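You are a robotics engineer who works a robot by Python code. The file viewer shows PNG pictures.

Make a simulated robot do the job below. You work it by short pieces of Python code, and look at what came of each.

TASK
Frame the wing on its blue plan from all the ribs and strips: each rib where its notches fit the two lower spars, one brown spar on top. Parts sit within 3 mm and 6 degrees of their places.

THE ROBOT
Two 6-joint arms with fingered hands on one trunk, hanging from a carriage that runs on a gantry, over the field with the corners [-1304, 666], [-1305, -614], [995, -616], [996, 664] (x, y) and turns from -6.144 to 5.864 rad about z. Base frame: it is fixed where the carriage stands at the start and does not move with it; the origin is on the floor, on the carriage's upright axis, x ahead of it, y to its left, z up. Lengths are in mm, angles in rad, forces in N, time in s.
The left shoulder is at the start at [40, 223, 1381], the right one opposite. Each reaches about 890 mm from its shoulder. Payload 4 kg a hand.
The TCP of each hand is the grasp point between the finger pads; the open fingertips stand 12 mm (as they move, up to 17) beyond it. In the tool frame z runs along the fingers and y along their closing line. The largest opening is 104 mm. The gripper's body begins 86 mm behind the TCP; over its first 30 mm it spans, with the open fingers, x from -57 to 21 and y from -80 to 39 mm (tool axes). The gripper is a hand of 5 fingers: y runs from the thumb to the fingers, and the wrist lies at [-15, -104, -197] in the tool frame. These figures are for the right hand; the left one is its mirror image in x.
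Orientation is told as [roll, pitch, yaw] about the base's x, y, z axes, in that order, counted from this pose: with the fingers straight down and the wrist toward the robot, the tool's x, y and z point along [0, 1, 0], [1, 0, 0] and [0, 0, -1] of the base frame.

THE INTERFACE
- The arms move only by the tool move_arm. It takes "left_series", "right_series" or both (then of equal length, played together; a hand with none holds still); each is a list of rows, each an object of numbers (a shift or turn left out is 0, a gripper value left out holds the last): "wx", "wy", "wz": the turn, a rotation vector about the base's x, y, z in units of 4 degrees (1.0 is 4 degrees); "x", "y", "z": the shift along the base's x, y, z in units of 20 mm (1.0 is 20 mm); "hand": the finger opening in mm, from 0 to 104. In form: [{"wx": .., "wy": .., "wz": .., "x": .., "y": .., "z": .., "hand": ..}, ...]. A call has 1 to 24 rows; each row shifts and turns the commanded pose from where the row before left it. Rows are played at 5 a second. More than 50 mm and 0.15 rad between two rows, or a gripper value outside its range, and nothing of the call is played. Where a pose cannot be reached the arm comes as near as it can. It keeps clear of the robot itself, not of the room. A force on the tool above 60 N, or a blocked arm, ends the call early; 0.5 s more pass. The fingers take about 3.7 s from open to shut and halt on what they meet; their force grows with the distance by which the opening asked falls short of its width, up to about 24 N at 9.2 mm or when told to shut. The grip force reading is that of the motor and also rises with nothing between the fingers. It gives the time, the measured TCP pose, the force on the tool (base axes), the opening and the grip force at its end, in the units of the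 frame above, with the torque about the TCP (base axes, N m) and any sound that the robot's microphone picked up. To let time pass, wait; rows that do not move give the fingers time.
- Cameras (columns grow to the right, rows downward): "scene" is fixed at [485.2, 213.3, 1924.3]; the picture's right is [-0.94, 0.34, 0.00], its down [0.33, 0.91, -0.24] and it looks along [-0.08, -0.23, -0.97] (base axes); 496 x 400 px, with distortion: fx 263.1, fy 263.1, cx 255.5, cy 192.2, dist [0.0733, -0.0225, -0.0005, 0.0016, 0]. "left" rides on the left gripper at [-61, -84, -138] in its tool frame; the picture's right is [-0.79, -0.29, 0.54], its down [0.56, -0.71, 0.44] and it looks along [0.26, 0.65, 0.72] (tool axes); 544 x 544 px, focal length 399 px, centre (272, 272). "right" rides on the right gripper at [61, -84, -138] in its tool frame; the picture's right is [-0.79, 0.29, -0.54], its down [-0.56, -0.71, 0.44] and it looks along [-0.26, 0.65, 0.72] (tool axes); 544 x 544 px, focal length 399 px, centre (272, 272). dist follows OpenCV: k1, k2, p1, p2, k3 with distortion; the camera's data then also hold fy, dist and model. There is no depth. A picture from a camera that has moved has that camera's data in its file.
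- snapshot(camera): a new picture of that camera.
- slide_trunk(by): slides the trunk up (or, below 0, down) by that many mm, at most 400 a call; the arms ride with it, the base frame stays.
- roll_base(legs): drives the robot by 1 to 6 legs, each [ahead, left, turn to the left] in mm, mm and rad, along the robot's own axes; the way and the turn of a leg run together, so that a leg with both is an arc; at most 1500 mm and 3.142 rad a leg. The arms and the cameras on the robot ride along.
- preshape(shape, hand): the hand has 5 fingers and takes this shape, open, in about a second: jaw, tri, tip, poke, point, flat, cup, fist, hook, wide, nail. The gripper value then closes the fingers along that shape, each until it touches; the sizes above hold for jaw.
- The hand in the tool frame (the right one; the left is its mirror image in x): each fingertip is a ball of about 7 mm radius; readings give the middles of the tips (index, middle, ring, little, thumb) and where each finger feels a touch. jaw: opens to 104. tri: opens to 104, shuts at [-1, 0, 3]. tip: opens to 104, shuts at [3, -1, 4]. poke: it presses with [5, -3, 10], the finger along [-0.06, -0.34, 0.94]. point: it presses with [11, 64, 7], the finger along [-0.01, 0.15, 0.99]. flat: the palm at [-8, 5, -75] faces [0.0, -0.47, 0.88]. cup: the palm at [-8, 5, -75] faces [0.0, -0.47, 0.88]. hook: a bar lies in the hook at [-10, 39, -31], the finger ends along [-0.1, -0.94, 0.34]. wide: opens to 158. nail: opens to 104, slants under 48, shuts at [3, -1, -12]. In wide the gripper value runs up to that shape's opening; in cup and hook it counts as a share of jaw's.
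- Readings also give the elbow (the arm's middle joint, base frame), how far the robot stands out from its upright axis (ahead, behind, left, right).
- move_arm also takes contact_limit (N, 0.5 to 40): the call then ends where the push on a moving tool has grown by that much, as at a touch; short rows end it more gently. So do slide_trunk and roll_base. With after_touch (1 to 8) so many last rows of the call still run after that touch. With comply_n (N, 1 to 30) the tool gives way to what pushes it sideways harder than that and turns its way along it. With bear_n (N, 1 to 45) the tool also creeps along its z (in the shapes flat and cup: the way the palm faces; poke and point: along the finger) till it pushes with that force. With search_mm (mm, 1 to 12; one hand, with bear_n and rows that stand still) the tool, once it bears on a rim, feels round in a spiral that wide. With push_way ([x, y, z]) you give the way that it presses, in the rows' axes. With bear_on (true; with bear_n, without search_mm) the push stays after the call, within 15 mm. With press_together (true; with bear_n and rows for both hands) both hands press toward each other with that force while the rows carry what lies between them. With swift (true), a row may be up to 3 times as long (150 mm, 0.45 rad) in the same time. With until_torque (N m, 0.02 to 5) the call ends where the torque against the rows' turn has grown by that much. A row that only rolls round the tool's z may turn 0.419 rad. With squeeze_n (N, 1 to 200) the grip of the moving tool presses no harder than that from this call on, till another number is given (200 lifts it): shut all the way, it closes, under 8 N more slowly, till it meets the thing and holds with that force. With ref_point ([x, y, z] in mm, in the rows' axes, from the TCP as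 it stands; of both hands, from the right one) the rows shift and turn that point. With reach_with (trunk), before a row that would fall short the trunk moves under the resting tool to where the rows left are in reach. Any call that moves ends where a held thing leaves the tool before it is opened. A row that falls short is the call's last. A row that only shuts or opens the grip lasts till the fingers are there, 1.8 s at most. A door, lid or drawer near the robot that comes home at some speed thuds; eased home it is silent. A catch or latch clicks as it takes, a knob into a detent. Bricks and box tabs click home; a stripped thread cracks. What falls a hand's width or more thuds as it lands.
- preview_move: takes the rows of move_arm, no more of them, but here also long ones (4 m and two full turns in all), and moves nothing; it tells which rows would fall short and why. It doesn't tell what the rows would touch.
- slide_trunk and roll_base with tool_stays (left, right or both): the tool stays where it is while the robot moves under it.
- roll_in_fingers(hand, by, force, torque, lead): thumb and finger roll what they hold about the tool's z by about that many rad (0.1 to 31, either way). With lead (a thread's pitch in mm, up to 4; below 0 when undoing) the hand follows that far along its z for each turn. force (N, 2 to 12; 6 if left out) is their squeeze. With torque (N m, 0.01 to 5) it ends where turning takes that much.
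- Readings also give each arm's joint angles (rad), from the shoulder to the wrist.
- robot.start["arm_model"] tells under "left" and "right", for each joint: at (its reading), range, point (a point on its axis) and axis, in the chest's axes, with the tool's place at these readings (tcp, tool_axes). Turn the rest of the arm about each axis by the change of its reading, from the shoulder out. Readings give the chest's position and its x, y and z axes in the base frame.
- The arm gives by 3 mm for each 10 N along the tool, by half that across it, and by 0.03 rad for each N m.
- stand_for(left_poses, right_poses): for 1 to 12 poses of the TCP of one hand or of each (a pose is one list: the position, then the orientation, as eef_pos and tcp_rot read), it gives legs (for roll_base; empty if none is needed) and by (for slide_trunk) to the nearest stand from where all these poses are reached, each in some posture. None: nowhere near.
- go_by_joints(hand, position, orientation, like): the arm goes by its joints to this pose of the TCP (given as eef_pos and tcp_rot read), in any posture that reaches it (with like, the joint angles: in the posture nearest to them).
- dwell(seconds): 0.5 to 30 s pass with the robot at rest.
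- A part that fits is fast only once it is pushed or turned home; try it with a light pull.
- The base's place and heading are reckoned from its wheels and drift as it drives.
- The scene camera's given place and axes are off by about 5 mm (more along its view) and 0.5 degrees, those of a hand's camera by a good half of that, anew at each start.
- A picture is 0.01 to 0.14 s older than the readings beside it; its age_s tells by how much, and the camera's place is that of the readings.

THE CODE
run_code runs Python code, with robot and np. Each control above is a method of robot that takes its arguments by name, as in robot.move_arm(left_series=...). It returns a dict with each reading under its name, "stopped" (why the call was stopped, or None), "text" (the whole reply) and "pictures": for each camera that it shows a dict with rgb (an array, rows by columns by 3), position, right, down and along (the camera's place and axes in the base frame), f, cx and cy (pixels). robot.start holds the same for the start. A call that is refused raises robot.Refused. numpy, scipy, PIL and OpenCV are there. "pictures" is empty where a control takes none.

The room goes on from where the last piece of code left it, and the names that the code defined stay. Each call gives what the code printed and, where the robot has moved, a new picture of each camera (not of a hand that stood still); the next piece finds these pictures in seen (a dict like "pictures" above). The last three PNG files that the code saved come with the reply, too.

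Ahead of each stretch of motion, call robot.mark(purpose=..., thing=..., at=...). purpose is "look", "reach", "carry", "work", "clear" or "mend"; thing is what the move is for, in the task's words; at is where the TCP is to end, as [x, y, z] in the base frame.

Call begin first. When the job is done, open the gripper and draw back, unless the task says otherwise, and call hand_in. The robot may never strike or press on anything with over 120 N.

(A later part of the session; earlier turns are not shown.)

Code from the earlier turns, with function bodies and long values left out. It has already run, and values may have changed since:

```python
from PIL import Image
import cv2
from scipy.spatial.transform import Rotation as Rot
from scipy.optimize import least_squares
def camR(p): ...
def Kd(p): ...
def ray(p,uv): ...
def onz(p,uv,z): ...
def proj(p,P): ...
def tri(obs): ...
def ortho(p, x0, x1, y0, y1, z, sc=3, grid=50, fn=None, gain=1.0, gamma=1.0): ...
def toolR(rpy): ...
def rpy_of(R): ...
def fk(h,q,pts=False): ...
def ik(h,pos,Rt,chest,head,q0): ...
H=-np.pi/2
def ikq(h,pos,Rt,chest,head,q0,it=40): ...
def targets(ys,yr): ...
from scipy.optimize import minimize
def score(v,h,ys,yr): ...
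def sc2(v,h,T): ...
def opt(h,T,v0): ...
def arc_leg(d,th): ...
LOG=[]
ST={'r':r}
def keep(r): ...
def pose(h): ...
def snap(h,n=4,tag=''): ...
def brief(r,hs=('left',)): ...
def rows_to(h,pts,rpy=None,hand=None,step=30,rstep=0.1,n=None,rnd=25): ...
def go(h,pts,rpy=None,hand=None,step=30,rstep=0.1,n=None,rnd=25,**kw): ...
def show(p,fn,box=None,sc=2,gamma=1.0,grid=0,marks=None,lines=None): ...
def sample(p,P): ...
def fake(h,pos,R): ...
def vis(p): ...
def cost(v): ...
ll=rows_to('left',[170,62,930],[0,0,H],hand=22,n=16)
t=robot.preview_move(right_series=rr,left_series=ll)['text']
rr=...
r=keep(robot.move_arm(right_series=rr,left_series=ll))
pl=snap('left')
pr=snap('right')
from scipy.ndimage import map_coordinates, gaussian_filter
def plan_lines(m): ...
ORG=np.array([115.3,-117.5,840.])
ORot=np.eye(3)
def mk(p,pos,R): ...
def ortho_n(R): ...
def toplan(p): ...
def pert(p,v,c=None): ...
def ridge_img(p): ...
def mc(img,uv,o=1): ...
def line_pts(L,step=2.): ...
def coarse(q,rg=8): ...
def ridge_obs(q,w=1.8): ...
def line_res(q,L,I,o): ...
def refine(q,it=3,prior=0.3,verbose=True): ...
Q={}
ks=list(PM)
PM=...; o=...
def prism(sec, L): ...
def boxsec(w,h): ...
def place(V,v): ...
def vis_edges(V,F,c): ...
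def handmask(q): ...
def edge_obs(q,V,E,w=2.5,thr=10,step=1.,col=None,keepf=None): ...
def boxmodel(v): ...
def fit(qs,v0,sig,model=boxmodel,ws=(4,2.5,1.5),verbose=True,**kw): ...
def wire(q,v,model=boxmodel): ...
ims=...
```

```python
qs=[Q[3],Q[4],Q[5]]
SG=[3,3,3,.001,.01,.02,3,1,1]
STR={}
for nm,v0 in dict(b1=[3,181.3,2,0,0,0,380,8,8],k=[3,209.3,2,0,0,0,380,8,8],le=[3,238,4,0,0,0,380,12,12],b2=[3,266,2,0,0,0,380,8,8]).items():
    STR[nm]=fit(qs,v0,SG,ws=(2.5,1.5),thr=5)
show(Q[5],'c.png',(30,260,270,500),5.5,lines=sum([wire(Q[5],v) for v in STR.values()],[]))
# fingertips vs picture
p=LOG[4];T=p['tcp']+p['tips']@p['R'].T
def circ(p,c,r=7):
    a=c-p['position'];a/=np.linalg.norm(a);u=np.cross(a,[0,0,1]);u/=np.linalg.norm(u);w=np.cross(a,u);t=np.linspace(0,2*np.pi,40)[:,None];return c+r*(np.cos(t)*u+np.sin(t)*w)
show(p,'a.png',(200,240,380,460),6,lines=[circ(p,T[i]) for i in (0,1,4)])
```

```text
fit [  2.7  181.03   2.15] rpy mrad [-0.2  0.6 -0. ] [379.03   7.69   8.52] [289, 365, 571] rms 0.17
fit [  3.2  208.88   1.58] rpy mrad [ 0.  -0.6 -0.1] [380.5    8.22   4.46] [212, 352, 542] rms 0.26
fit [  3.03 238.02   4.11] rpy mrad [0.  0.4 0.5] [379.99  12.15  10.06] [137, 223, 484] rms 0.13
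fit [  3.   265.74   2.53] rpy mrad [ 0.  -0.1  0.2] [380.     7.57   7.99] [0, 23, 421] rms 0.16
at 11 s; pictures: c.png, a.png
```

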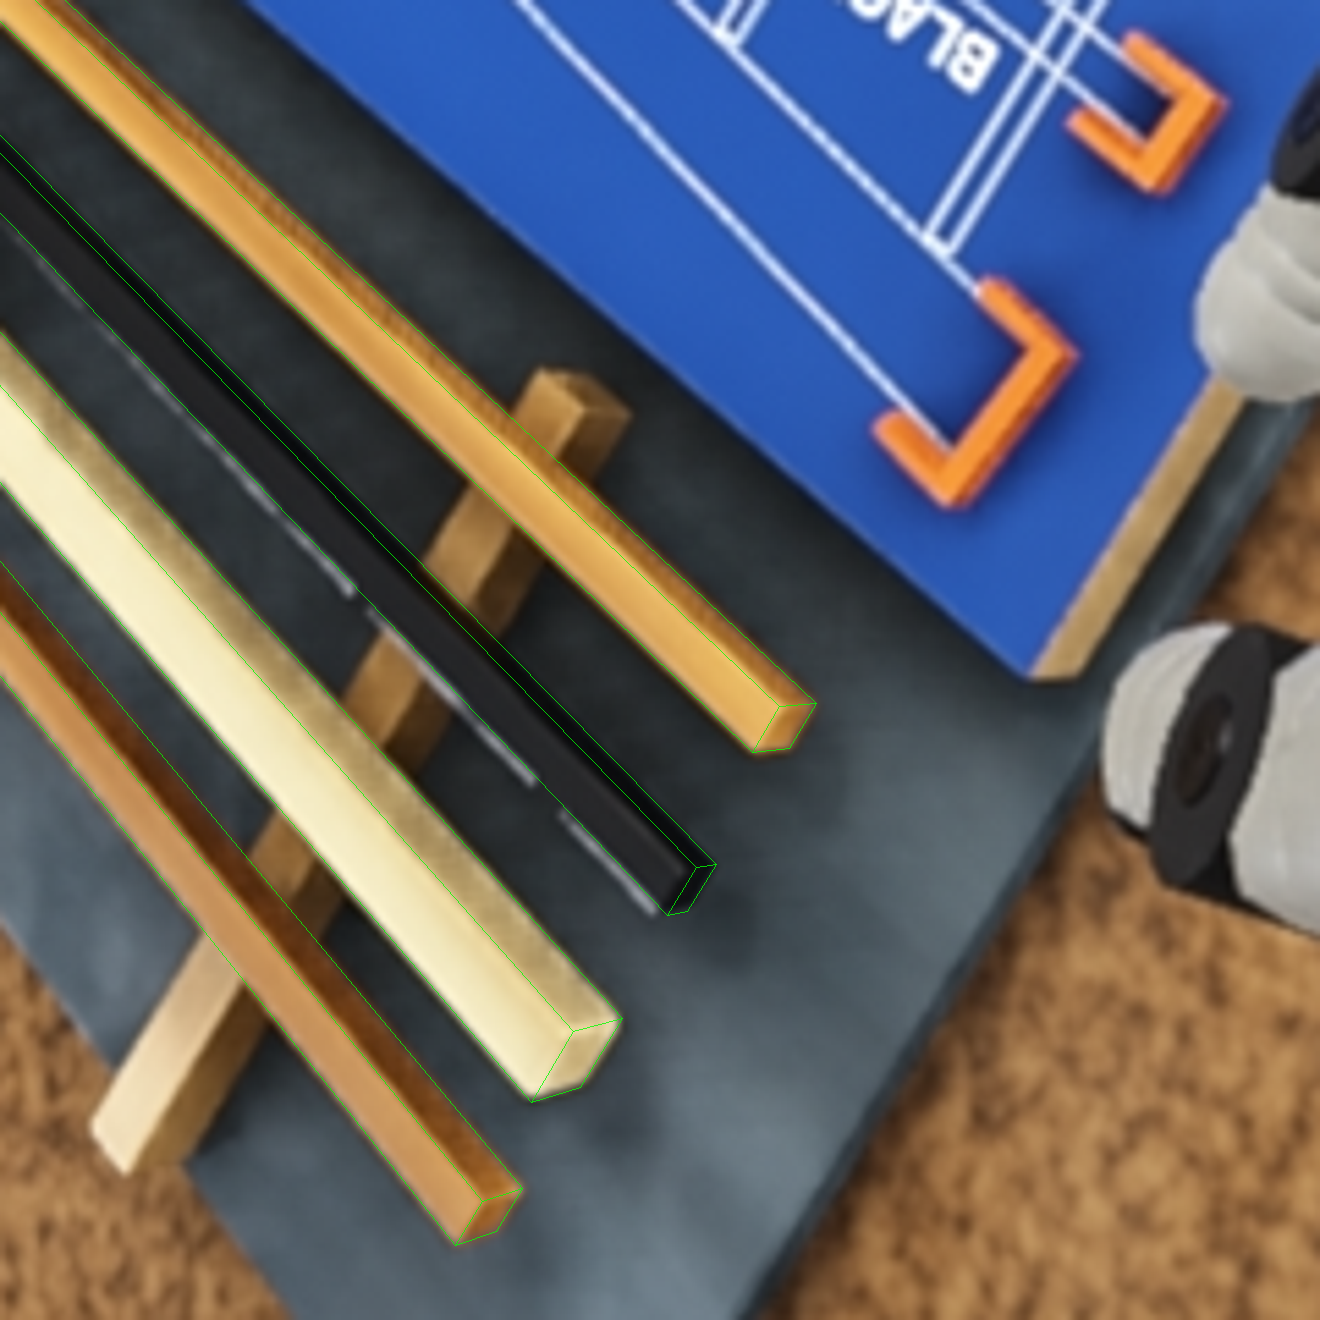

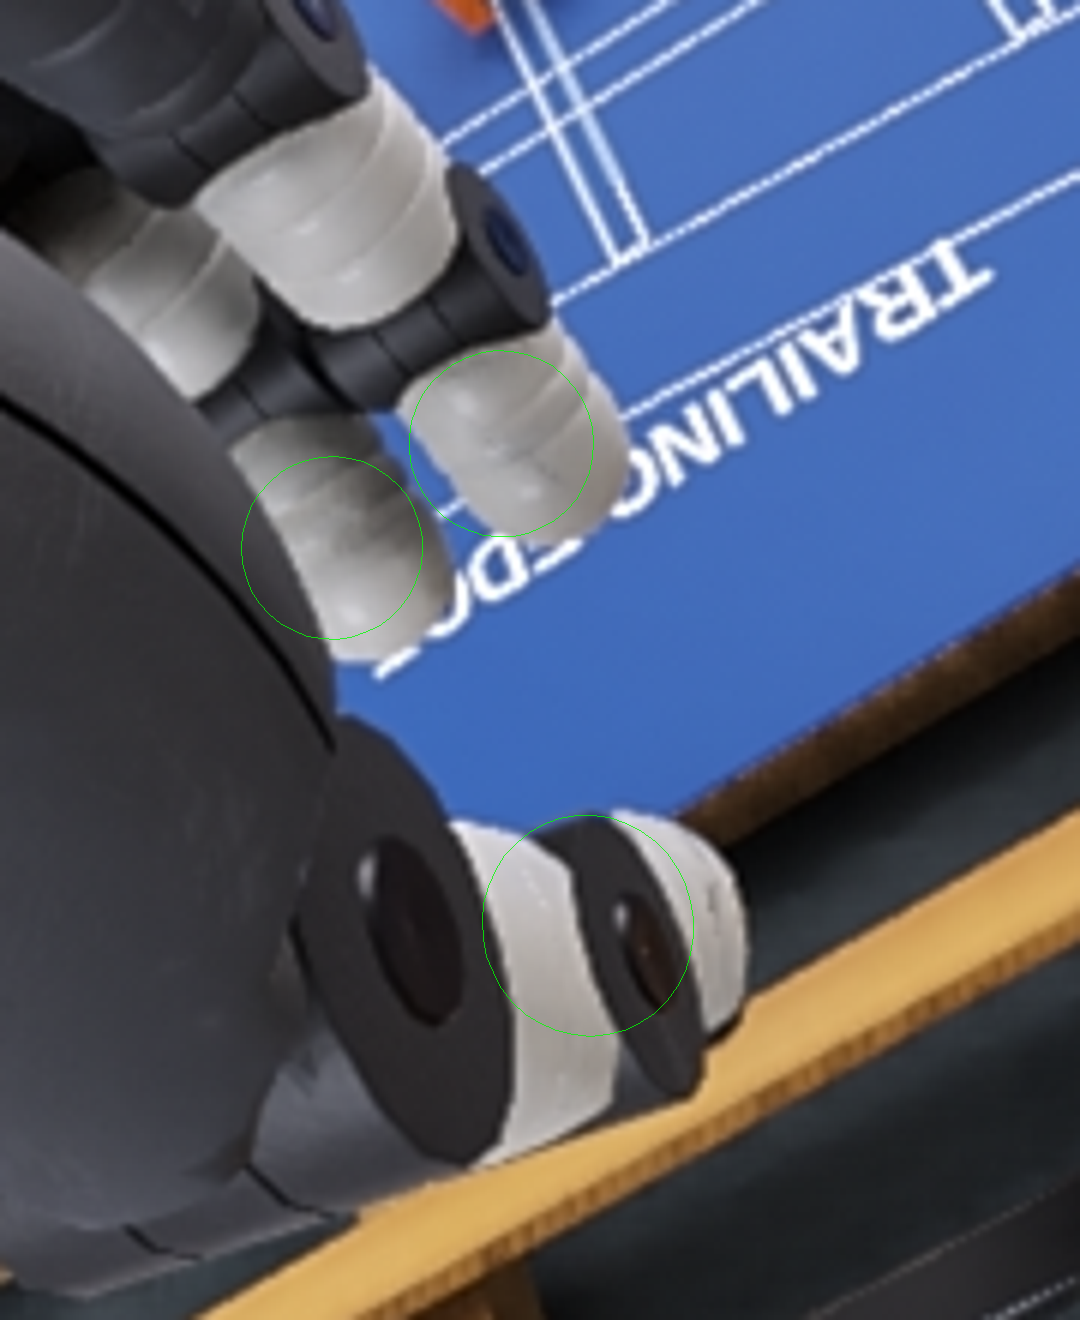

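```python
def reg(h,n=4,coarse_=False,verbose=False):
    p=snap(h,n);q=toplan(p)
    prev=[i for i in Q if LOG[i]['cam']==h]
    if prev and not coarse_:
        i=prev[-1];a=toplan(LOG[i]);b=Q[i]
        dR=camR(b)@camR(a).T; dp=camR(a)@(b['position']-a['position'])
        q=mk(q,q['position']+camR(q).T@dp,dR@camR(q)); q=coarse(q,1.5)
    else: q=coarse(q)
    q=refine(q,verbose=verbose);Q[p['id']]=q
    I,o=ridge_obs(q); rs=line_res(q,plan_lines(PM),I,o)
    print('reg',h,p['id'],len(I),'rms %.2f'%np.sqrt(np.mean(rs**2)),'org',(p['position']-q['position']).round(2),(Rot.from_matrix(ortho_n(camR(p)).T@camR(q)).as_rotvec()*1000).round(1))
    return q
robot.mark(purpose='reach',thing='brown lower spar',at=[140.5,62,849])
r=go('left',[[140.5,61.5,885],[140.5,61.5,860]],[0,0,H],hand=14,step=18)
print(r['left_fingertips'])
ql=reg('left');qr=reg('right')
def tips_plan(ql):
    p=LOG[ql['id']];T=p['tcp']+p['tips']@p['R'].T
    return ql['position']+(T-p['position'])@camR(p).T@camR(ql)
T=tips_plan(ql);print(T)
show(ql,'a.png',(200,240,380,460),5,lines=[circ(ql,T[i]) for i in (0,1,4)])
show(qr,'b.png',(0,180,110,300),9,lines=[circ(qr,T[i]) for i in (0,1,4)])
```

```text
left pos [140.7, 62.0, 860.1] rot [-0.005, 0.004, -1.572] F [-0.3, -0.3, -0.5] T [0.02, -0.01, -0.03] open 14.8 gf 0.0
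    None ["left joints allow a turn about the tool's z of: [1.92, -2.269]"]
[[-7.3, 13.5, 4.3], [10.1, 13.8, 4.1], [25.8, -6.7, -54.9], [41.8, -8.8, -62.3], [0.3, -14.9, 2.4]]
reg left 7 1059 rms 0.10 org [ 116.59 -117.24  841.53] [-0.1  1.9 -1.6]
reg right 8 2143 rms 0.11 org [ 115.8  -118.66  843.35] [1.9 2.8 1. ]
[[ 17.202 165.857  14.333]
 [ 34.603 165.563  14.478]
 [ 50.479 185.827  73.513]
 [ 66.502 187.903  80.872]
 [ 24.796 194.254  16.327]]
at 13 s; pictures: scene, left, a.png, b.png
```

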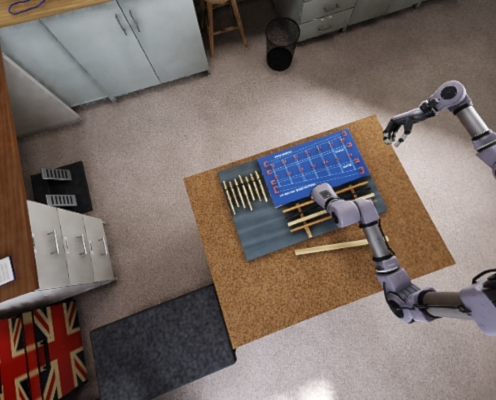

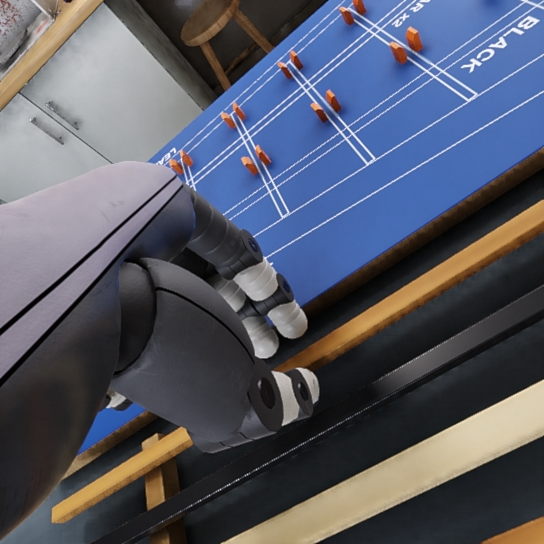

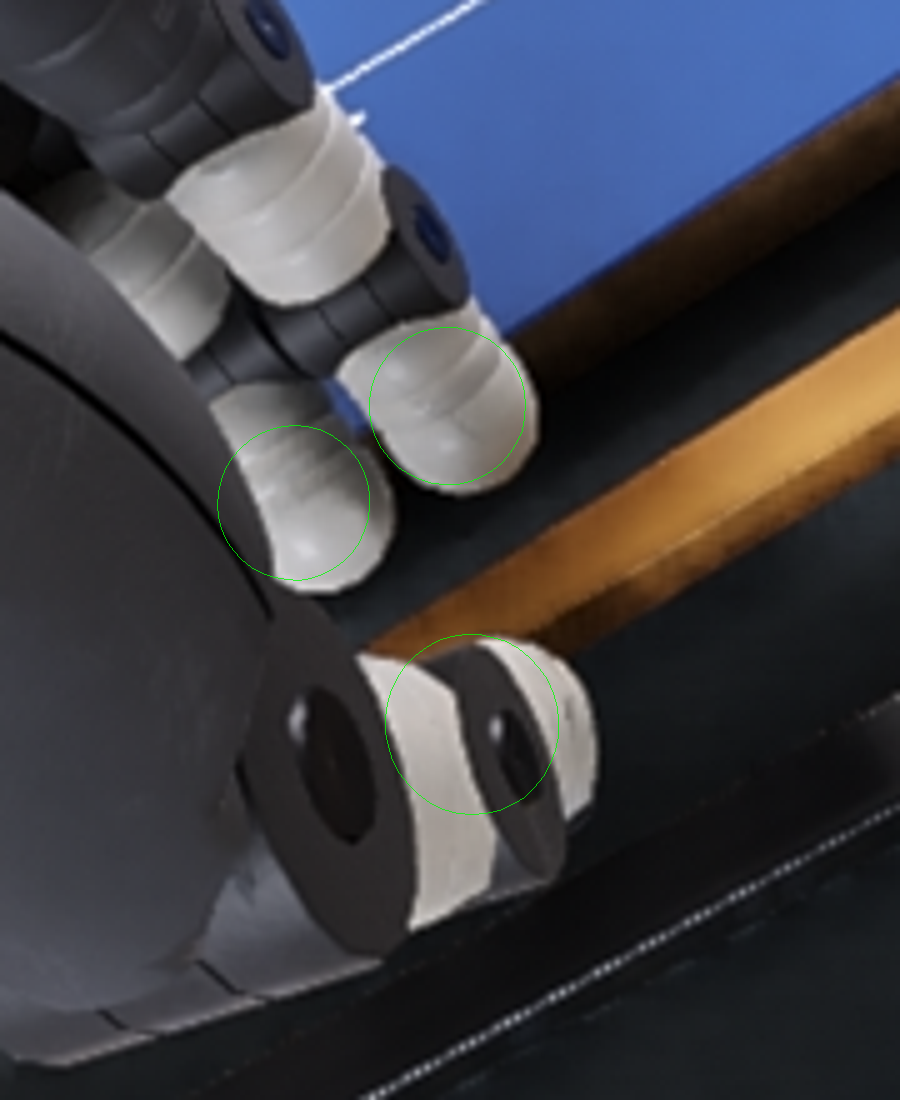

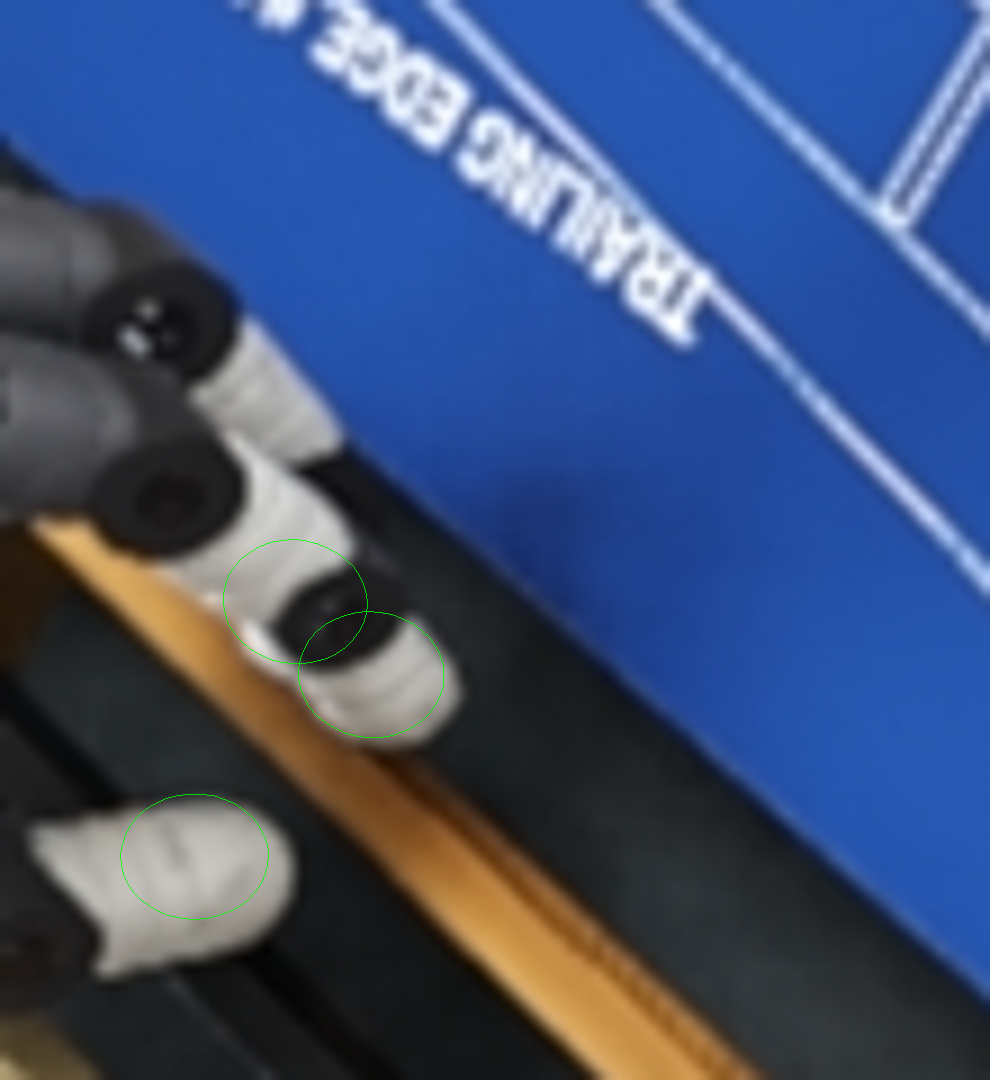

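```python
def grip(h,w,n=1,**kw):
    r=keep(robot.move_arm(**{h+'_series':[dict(hand=float(w))]*n},**kw));brief(r,(h,));print('  tips',[r[h+'_fingertips'][i] for i in (0,1,4)]);return r
def rel(h,d,w=(0,0,0),n=2,hand=None,**kw):
    row=dict(x=d[0]/20/n,y=d[1]/20/n,z=d[2]/20/n,wx=w[0]/np.radians(4)/n,wy=w[1]/np.radians(4)/n,wz=w[2]/np.radians(4)/n)
    if hand is not None: row['hand']=hand
    r=keep(robot.move_arm(**{h+'_series':[{k:float(v) for k,v in row.items()}]*n},**kw));brief(r,(h,));return r
rel('left',[0,0.3,-9.6],[0.003,-0.002,0],n=3,contact_limit=4)
r=grip('left',0,2,squeeze_n=10)
ql=reg('left');qr=reg('right')
SGF=[3,3,3,.03,.02,.03,.01,.01,.01]
def nohand(x0): return lambda q,P:(np.abs(P[:,0]-x0)>22) if q['cam']=='left' else ((P[:,0]<x0-22)|(P[:,0]>x0+400))
v=fit([ql,qr],[2.8,181,2.3,0,0,0,379.5,7.9,8],SGF,keepf=nohand(25))
show(ql,'a.png',sc=2.2,lines=wire(ql,v));show(qr,'b.png',(0,180,240,420),5,lines=wire(qr,v))
```

```text
left pos [140.2, 61.5, 851.2] rot [-0.004, 0.004, -1.572] F [-0.4, 1.1, 0.1] T [-0.01, -0.01, 0.0] open 14.8 gf 0.2
    None ["left joints allow a turn about the tool's z of: [1.92, -2.443]"]
left pos [140.3, 61.6, 851.0] rot [-0.004, 0.004, -1.572] F [0.2, -0.1, 1.8] T [0.04, 0.0, 0.0] open 3.6 gf 10.1
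    None ['left_mean force: [-0.08, -0.08, -0.01]', 'left_touch: [[-6.0, 2.7, 3.7], [10.4, 2.8, 4.4], -, -, [0.8, -4.7, 3.0]]', 'right_mean force: [-0.02, 0.03, -0.14]', "left joints allow a turn about the tool's z of: [1.92, -2.443]"]
  tips [[-6.1, 7.8, 4.2], [9.9, 7.4, 3.6], [0.1, -10.2, 2.8]]
reg left 9 1030 rms 0.11 org [ 116.44 -117.88  839.76] [-0.4  2.   0.4]
reg right 10 2133 rms 0.11 org [ 115.81 -118.66  843.38] [1.8 2.7 1. ]
fit [  3.47 179.69   3.2 ] rpy mrad [ 7.8  5.7 18.3] [379.5   7.9   8. ] [154, 287] rms 0.42
at 15 s; pictures: scene, left, a.png, b.png
```

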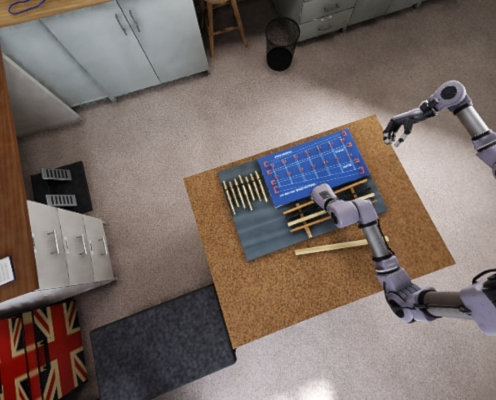

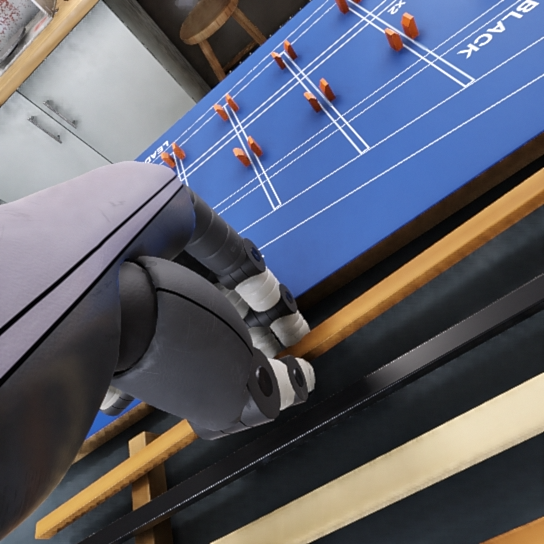

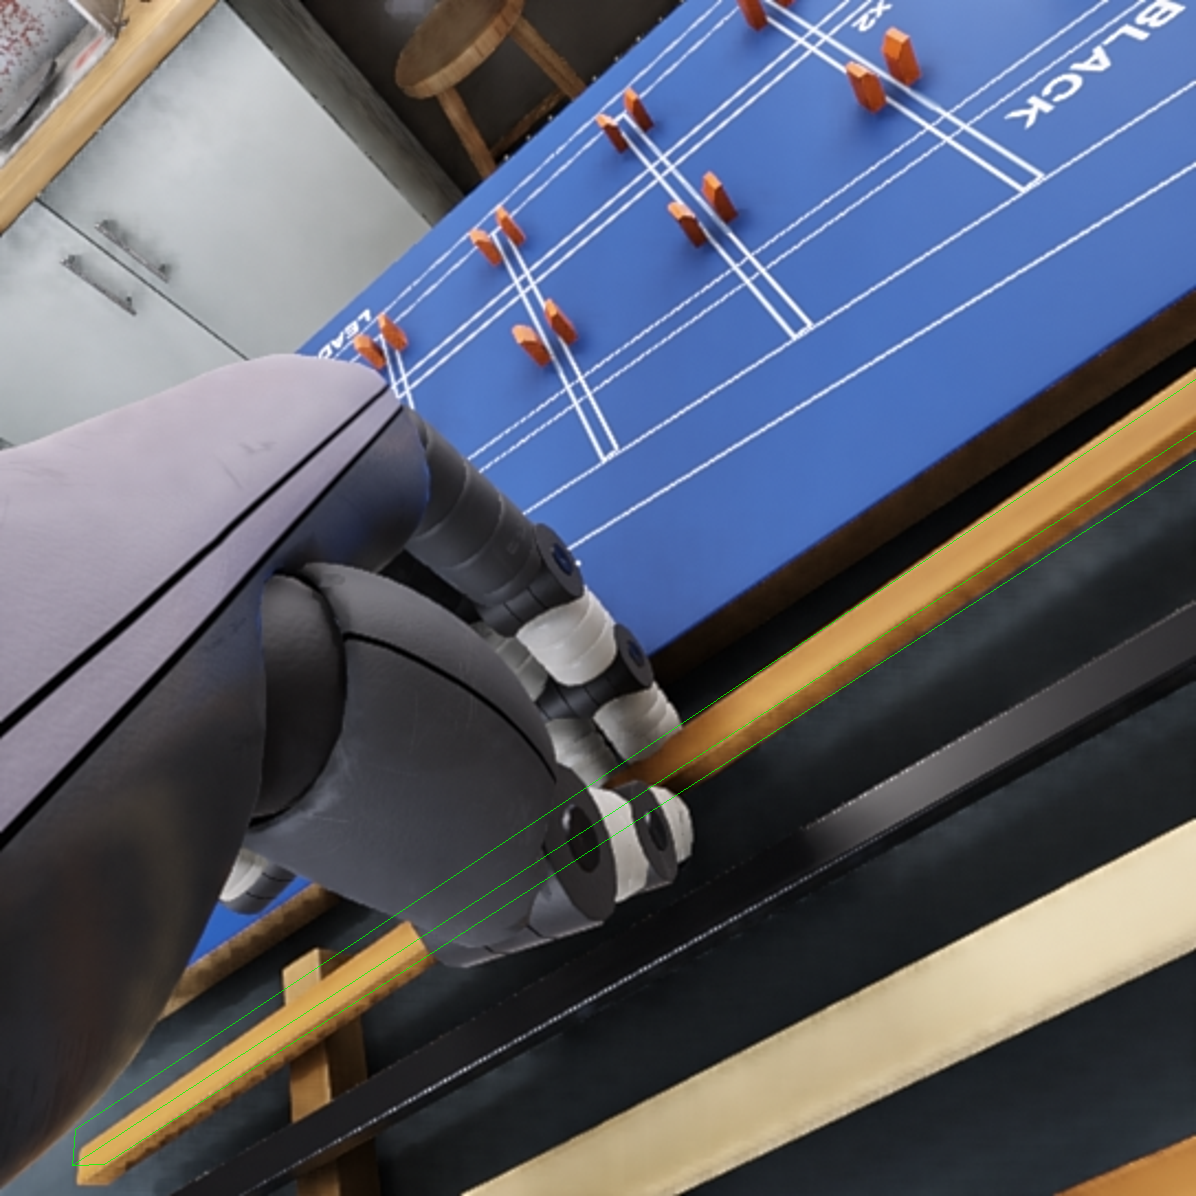

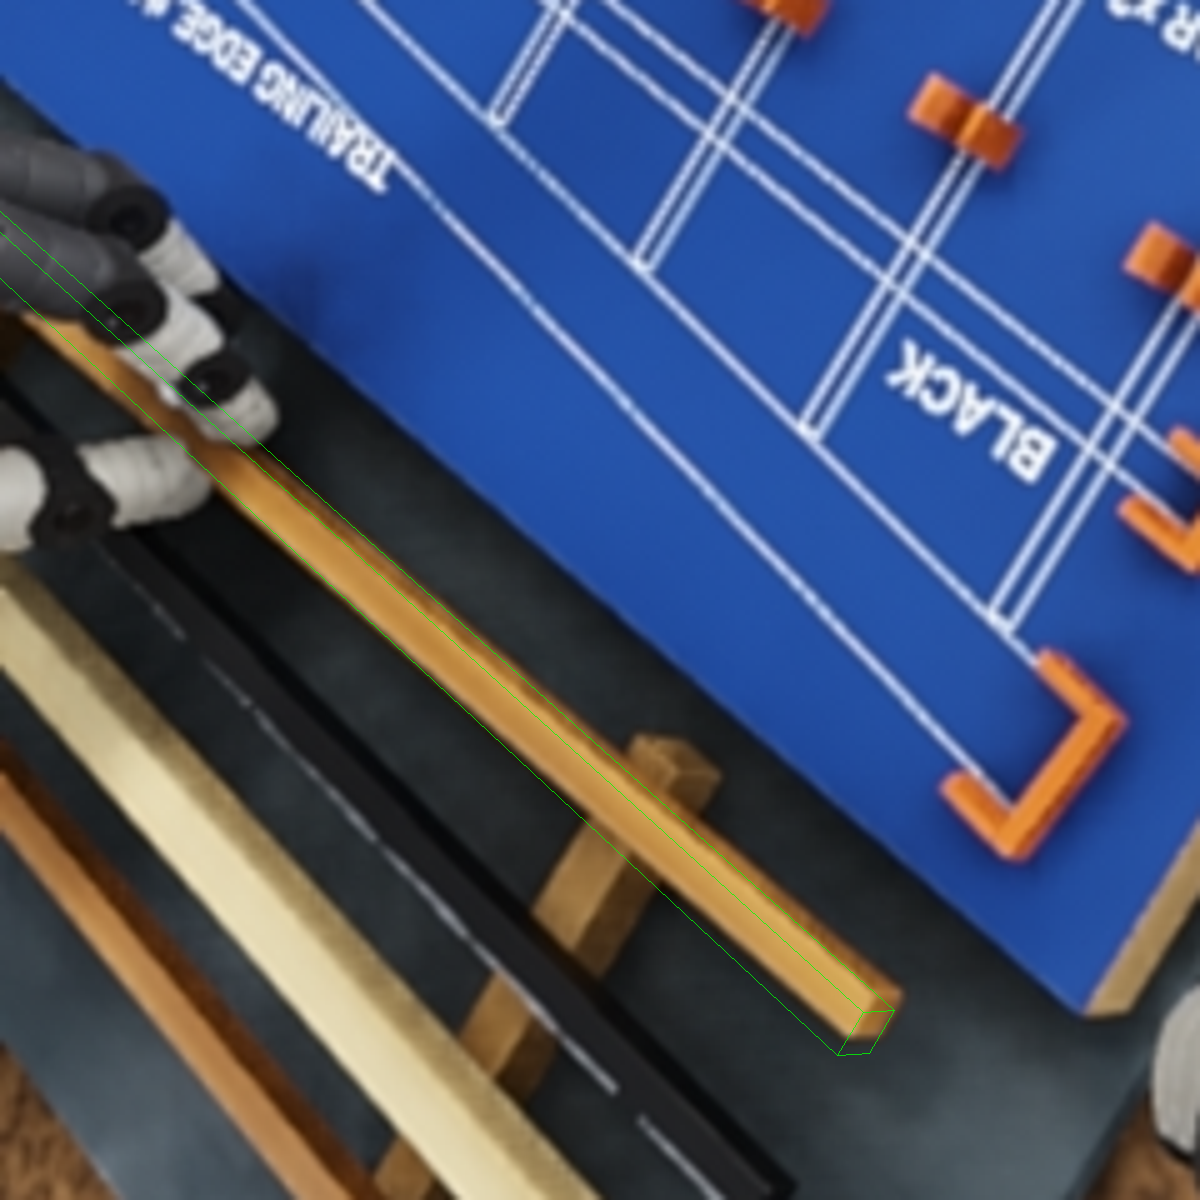

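```python
from scipy.optimize import differential_evolution
COL=dict(wood=lambda a:np.clip((a[...,0]-a[...,2]+10)/35,0,1)*np.clip((a[...,0]-45)/40,0,1),
         black=lambda a:np.clip((110-a.max(-1))/40,0,1))
def search(qs,v0,rg,kind='wood',model=boxmodel,keepf=None,off=2.0):
    v0=np.array(v0,float);rg=np.array(rg,float);ix=np.nonzero(rg)[0];D=[]
    V,F=model(v0)
    for q in qs:
        E=np.array(vis_edges(V,F,q['position'])[0]);I,T=line_pts(V[E],4);T=0.1*0.5+0.9*T
        P=V[E[I,0]]*(1-T)+V[E[I,1]]*T;ok=np.ones(len(I),bool) if keepf is None else keepf(q,P)
        I,T=I[ok],T[ok]
        N=np.cross(V[E[:,0]]-q['position'],V[E[:,1]]-q['position']);sg=np.sign(N@(V.mean(0)-q['position']))
        val=1-handmask(q).astype(float);val[:3]=0;val[-3:]=0;val[:,:3]=0;val[:,-3:]=0
        D.append((q,E,I,T,sg,gaussian_filter(COL[kind](q['rgb']),1.2),val))
    def f(u):
        v=v0.copy();v[ix]+=u*rg[ix];V=model(v)[0];t=0
        for q,E,I,T,sg,im,val in D:
            uv=proj(q,V[E[I,0]]*(1-T)+V[E[I,1]]*T)
            N=(np.cross(V[E[:,0]]-q['position'],V[E[:,1]]-q['position'])@camR(q).T)[:,:2];N*=(sg*off/np.linalg.norm(N,axis=1))[:,None]
            t+=((mc(im,uv+N[I])-mc(im,uv-N[I]))*mc(val,uv)).sum()
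        return -t+0.5*(u@u)
    o=differential_evolution(f,[(-1,1)]*len(ix),popsize=12,maxiter=45,tol=1e-3,seed=0,polish=False,x0=np.zeros(len(ix)))
    v=v0.copy();v[ix]+=o.x*rg[ix];return v
v=search([ql,qr],[2.8,181,2.3,0,0,0,379.5,7.9,8],[0,4,4,0,.05,.07],keepf=nohand(25));print(v)
SGF=[3,3,3,.1,.02,.03,.01,.01,.01]
v=fit([ql,qr],v,SGF,keepf=nohand(25),ws=(3,2,1.5))
print(Q[7]['position'],Q[9]['position'],LOG[7]['position'],LOG[9]['position'])
for i in (4,7,9):
    p=LOG[i];print(p['R'].T@(p['position']-p['tcp']))
show(ql,'a.png',sc=2.2,lines=wire(ql,v));show(qr,'b.png',(0,180,240,420),4,lines=wire(qr,v))
```

```text
[  2.8   180.38    3.413   0.      0.009   0.04  379.5     7.9     8.   ]
fit [  2.8  180.41   3.3 ] rpy mrad [-57.9   9.8  40.7] [379.5   7.9   8. ] [345, 386] rms 0.15
[-34.387 263.239 156.766] [-34.442 263.082 147.645] [ 82.2 146.  998.3] [ 82.  145.2 987.4]
[ -59.602  -84.231 -136.884]
[ -59.29   -84.482 -137.568]
[ -58.944  -84.075 -135.83 ]
at 15 s; pictures: a.png, b.png
```

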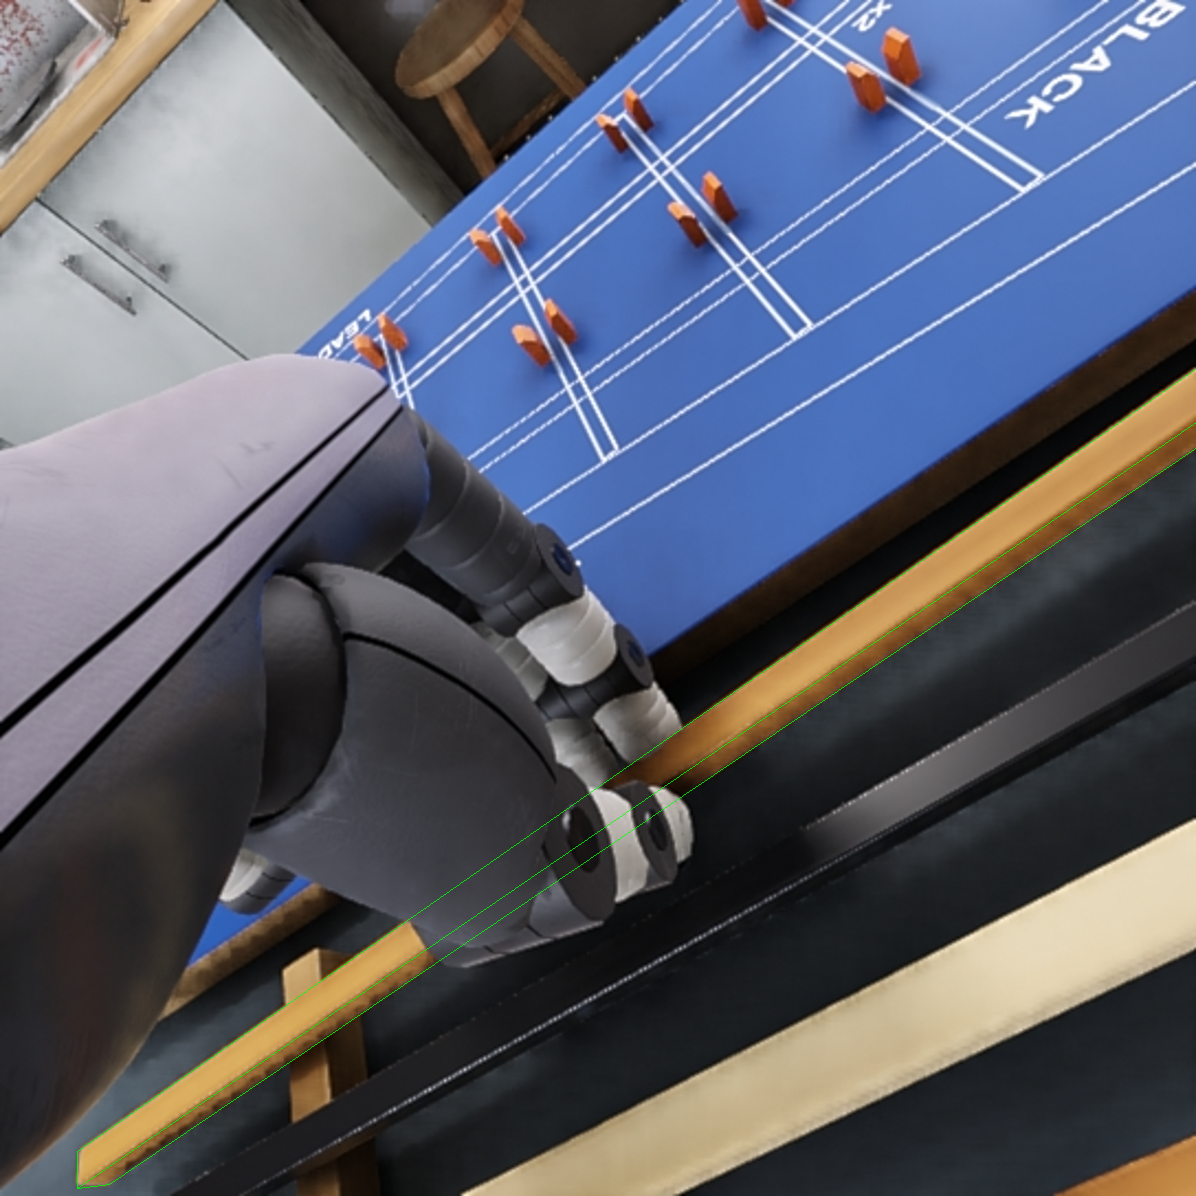

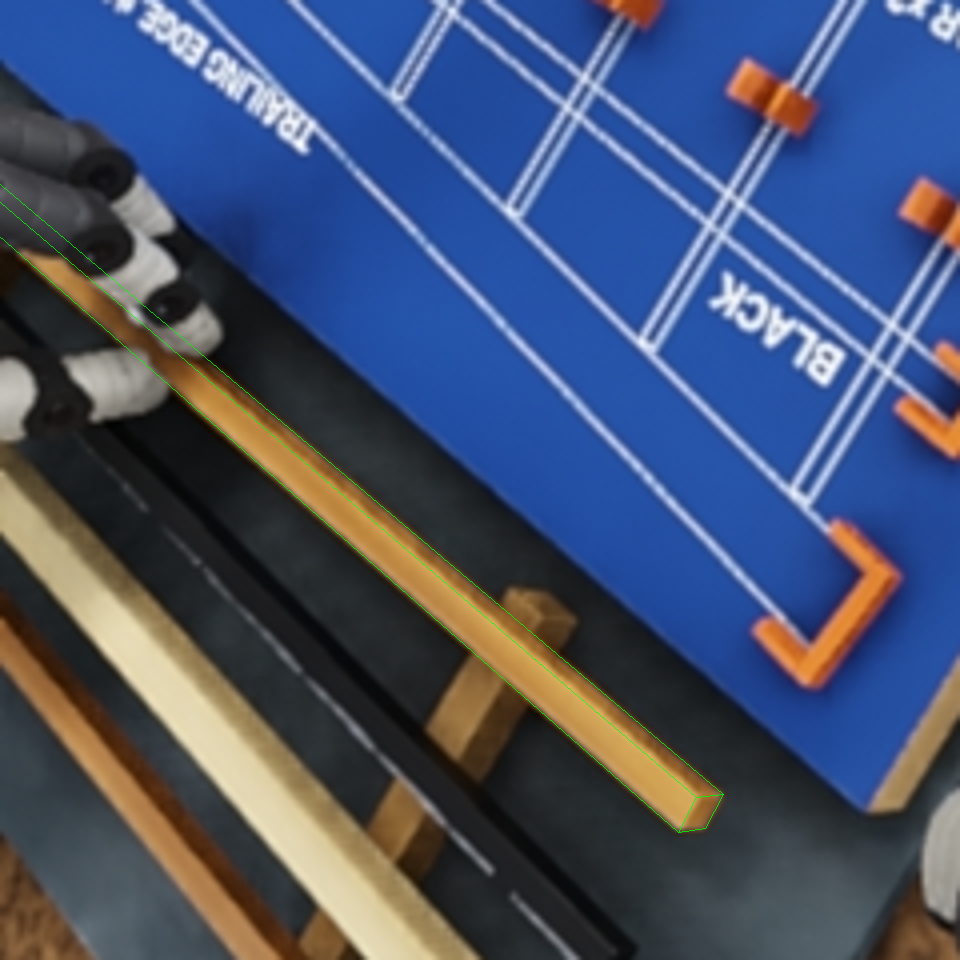

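```python
TO=np.array([116,-117.8,843.]); TR=np.eye(3)   # plan frame as the left TCP reading sees it
def tcp_for(v,vt,roll=False):
    p0,Ra=pose('left');pp=TR.T@(p0-TO)
    a=np.array(v[3:6]);b=np.array(vt[3:6],float)
    if not roll: b[0]=a[0]
    dR=Rot.from_euler('xyz',b).as_matrix()@Rot.from_euler('xyz',a).as_matrix().T
    return TO+TR@(np.array(vt[:3])+dR@(pp-v[:3])),TR@dR@TR.T@Ra
def predict(v,old):
    p1,R1=pose('left');dR=TR.T@R1@old[1].T@TR;w=np.array(v,float)
    w[:3]=TR.T@(p1-TO)+dR@(v[:3]-TR.T@(old[0]-TO));w[3:6]=Rot.from_matrix(dR@Rot.from_euler('xyz',v[3:6]).as_matrix()).as_euler('xyz');return w
def ends(v,vt):
    Rt=Rot.from_euler('xyz',vt[3:6]).as_matrix();E=place(np.array([[-190,0,0],[190,0,0.]]),v)
    e=(E-vt[:3])@Rt-[[-190,0,0],[190,0,0]];print('  end errors root',e[0].round(2),'tip',e[1].round(2));return e
def endpics(ql,qr,v,fn='a.png',model=boxmodel):
    E=place(np.array([[-185,0,0],[185,0,0.],[22,0,0]]),v);ims=[]
    for q,P,hw in ((qr,E[0],32),(ql,E[1],40),(qr,E[2],32),(ql,E[2],64)):
        u=proj(q,P).round().astype(int);show(q,'t.png',(u[0]-hw,u[1]-hw,u[0]+hw,u[1]+hw),320/hw,lines=wire(q,v,model));ims.append(np.array(Image.open('t.png')))
    import os;os.remove('t.png')
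    Image.fromarray(np.vstack([np.hstack(ims[:2]),np.hstack(ims[2:])])).save(fn)
def measure(v,kind='wood',rg=(0,2.5,2.5,0,.025,.025),model=boxmodel,sig=None,gx=None):
    ql=reg('left');qr=reg('right');kf=nohand((TR.T@(pose('left')[0]-TO))[0] if gx is None else gx)
    v=search([ql,qr],v,rg,kind,model,keepf=kf);v=fit([ql,qr],v,SGF if sig is None else sig,model,keepf=kf,ws=(2.5,1.5,1.5));return v,ql,qr
VT=np.array([0,0,4,0,0,0.])
old=pose('left');pt,Rt=tcp_for(v,VT+[0,0,8,0,0,0]);print(pt,rpy_of(Rt))
robot.mark(purpose='carry',thing='brown lower spar',at=[float(x) for x in pt-[0,0,7]])
go('left',[old[0]+[0,0,36],[pt[0],pt[1],887],pt],Rt,step=20,rnd=22)
v,ql,qr=measure(predict(v,old));ends(v,VT);endpics(ql,qr,v)
```

```text
[ 137.396 -119.689  859.907] [ 0.006  0.004 -1.613]
left pos [138.7, -120.2, 860.4] rot [0.005, 0.007, -1.611] F [0.1, 0.2, -1.0] T [-0.01, -0.01, 0.03] open 3.5 gf 10.3
    None ['left_touch: [[-6.7, 2.7, 4.0], [9.7, 2.8, 4.6], -, -, [0.8, -4.7, 2.9]]', "left joints allow a turn about the tool's z of: [1.222, -1.745]"]
reg left 11 502 rms 0.15 org [ 116.76 -116.68  840.14] [-3.7  2.3 -0.3]
reg right 12 1460 rms 0.12 org [ 115.77 -118.58  843.33] [1.7 2.5 1. ]
fit [ 1.48 -1.02 10.9 ] rpy mrad [-37.2  -1.8   3.6] [379.5   7.9   8. ] [378, 361] rms 0.23
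  end errors root [ 1.48 -1.7   6.56] tip [ 1.48 -0.33  7.25]
at 19 s; pictures: scene, left, a.png
```

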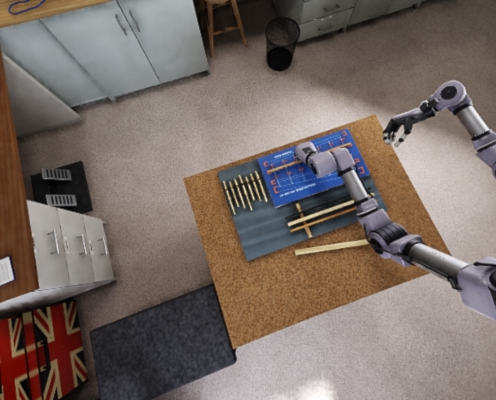

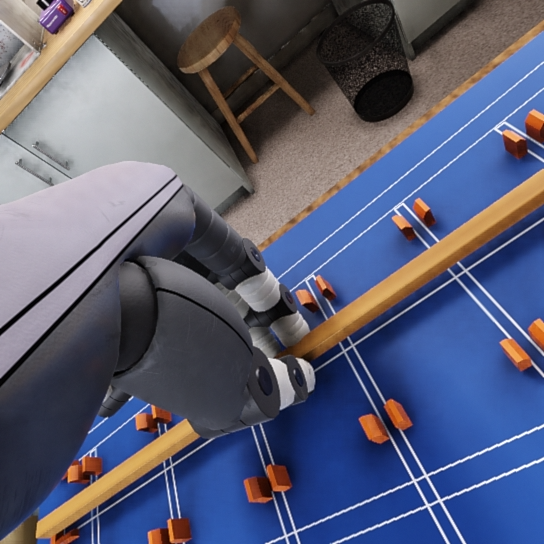

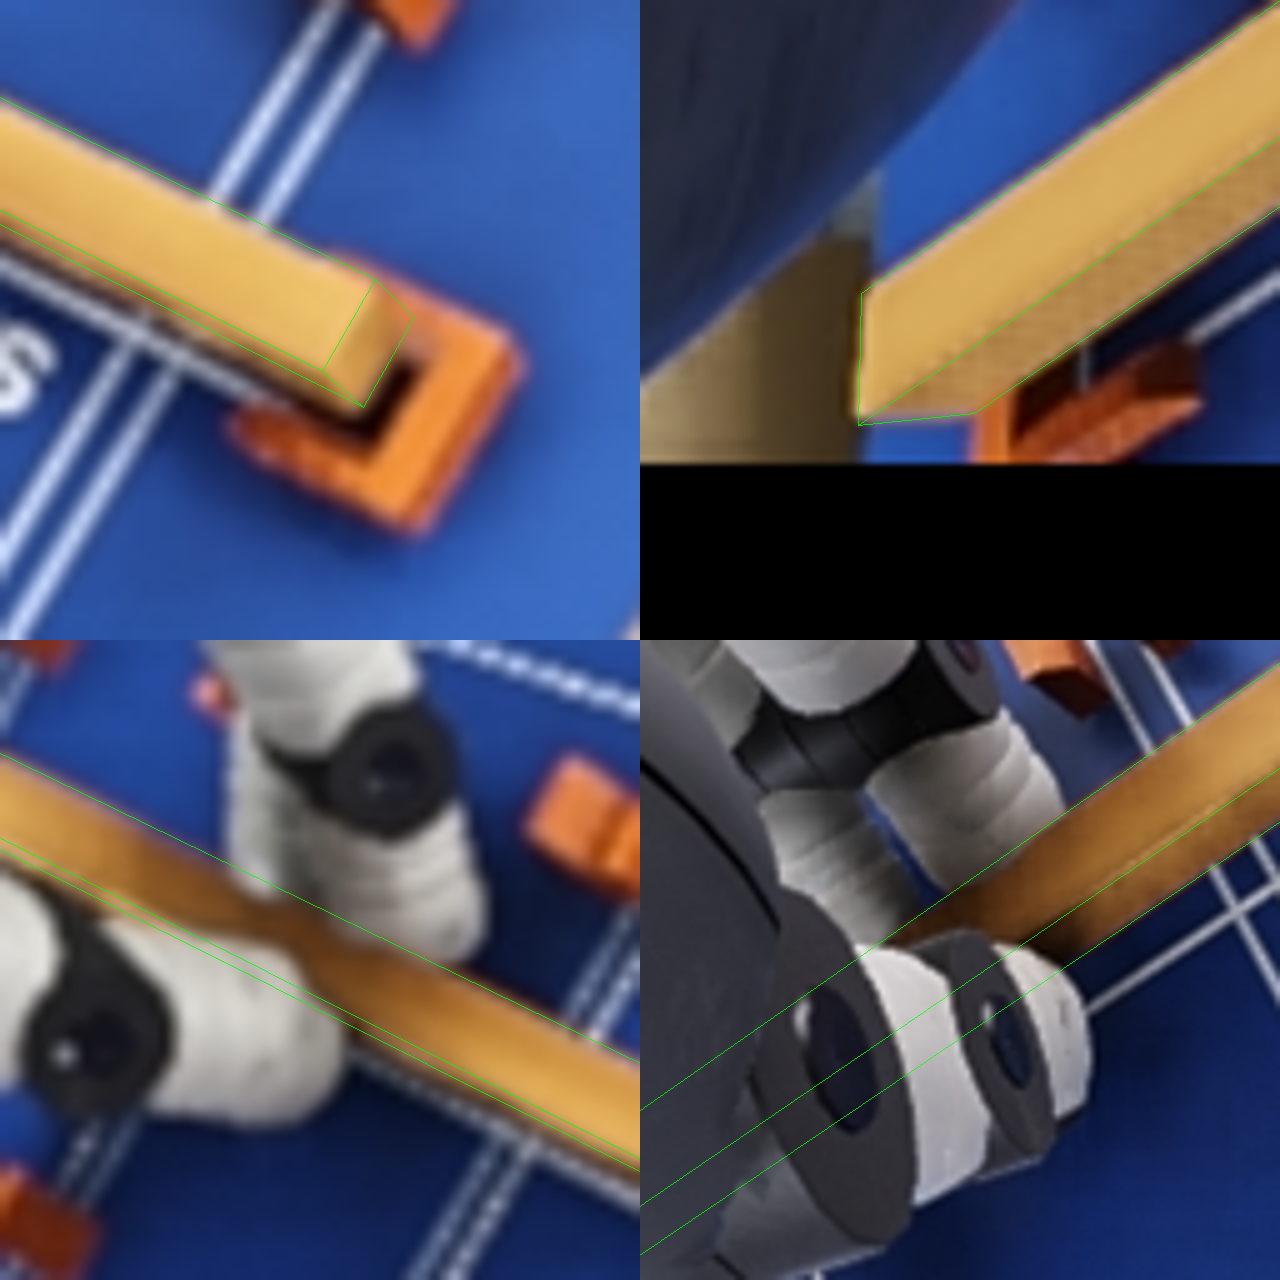

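```python
def correct(v,vt,dz,n=2,gain=1.0,**kw):
    old=pose('left');pt,Rt=tcp_for(v,vt+np.r_[0,0,dz,0,0,0]);d=pt-old[0];w=Rot.from_matrix(Rt@old[1].T).as_rotvec()
    d[:2]*=gain;print('cmd',d.round(2),(w*1000).round(1));rel('left',d,w*gain,n=n,**kw);return predict(v,old)
v=correct(v,VT,5.0)
v,ql,qr=measure(v);ends(v,VT);endpics(ql,qr,v)
```

```text
cmd [-1.48  0.94 -1.94] [-0.   1.8 -3.6]
left pos [136.0, -118.2, 856.7] rot [0.007, 0.003, -1.62] F [-0.1, 0.6, -0.2] T [-0.02, 0.01, 0.0] open 3.5 gf 10.0
    None ['left_touch: [[-5.9, 3.1, 4.6], [10.2, 2.6, 3.7], -, -, [0.8, -5.1, 3.8]]', "left joints allow a turn about the tool's z of: [1.222, -1.745]"]
reg left 13 481 rms 0.16 org [ 116.68 -116.69  839.92] [-4.5 -0.4 -1.1]
reg right 14 1455 rms 0.12 org [ 115.75 -118.53  843.27] [1.7 2.6 0.9]
fit [0.46 0.83 8.69] rpy mrad [18.2 -1.2 -6.4] [379.5   7.9   8. ] [319, 385] rms 0.25
  end errors root [0.47 2.05 4.46] tip [ 0.46 -0.39  4.92]
at 19 s; pictures: scene, a.png
```

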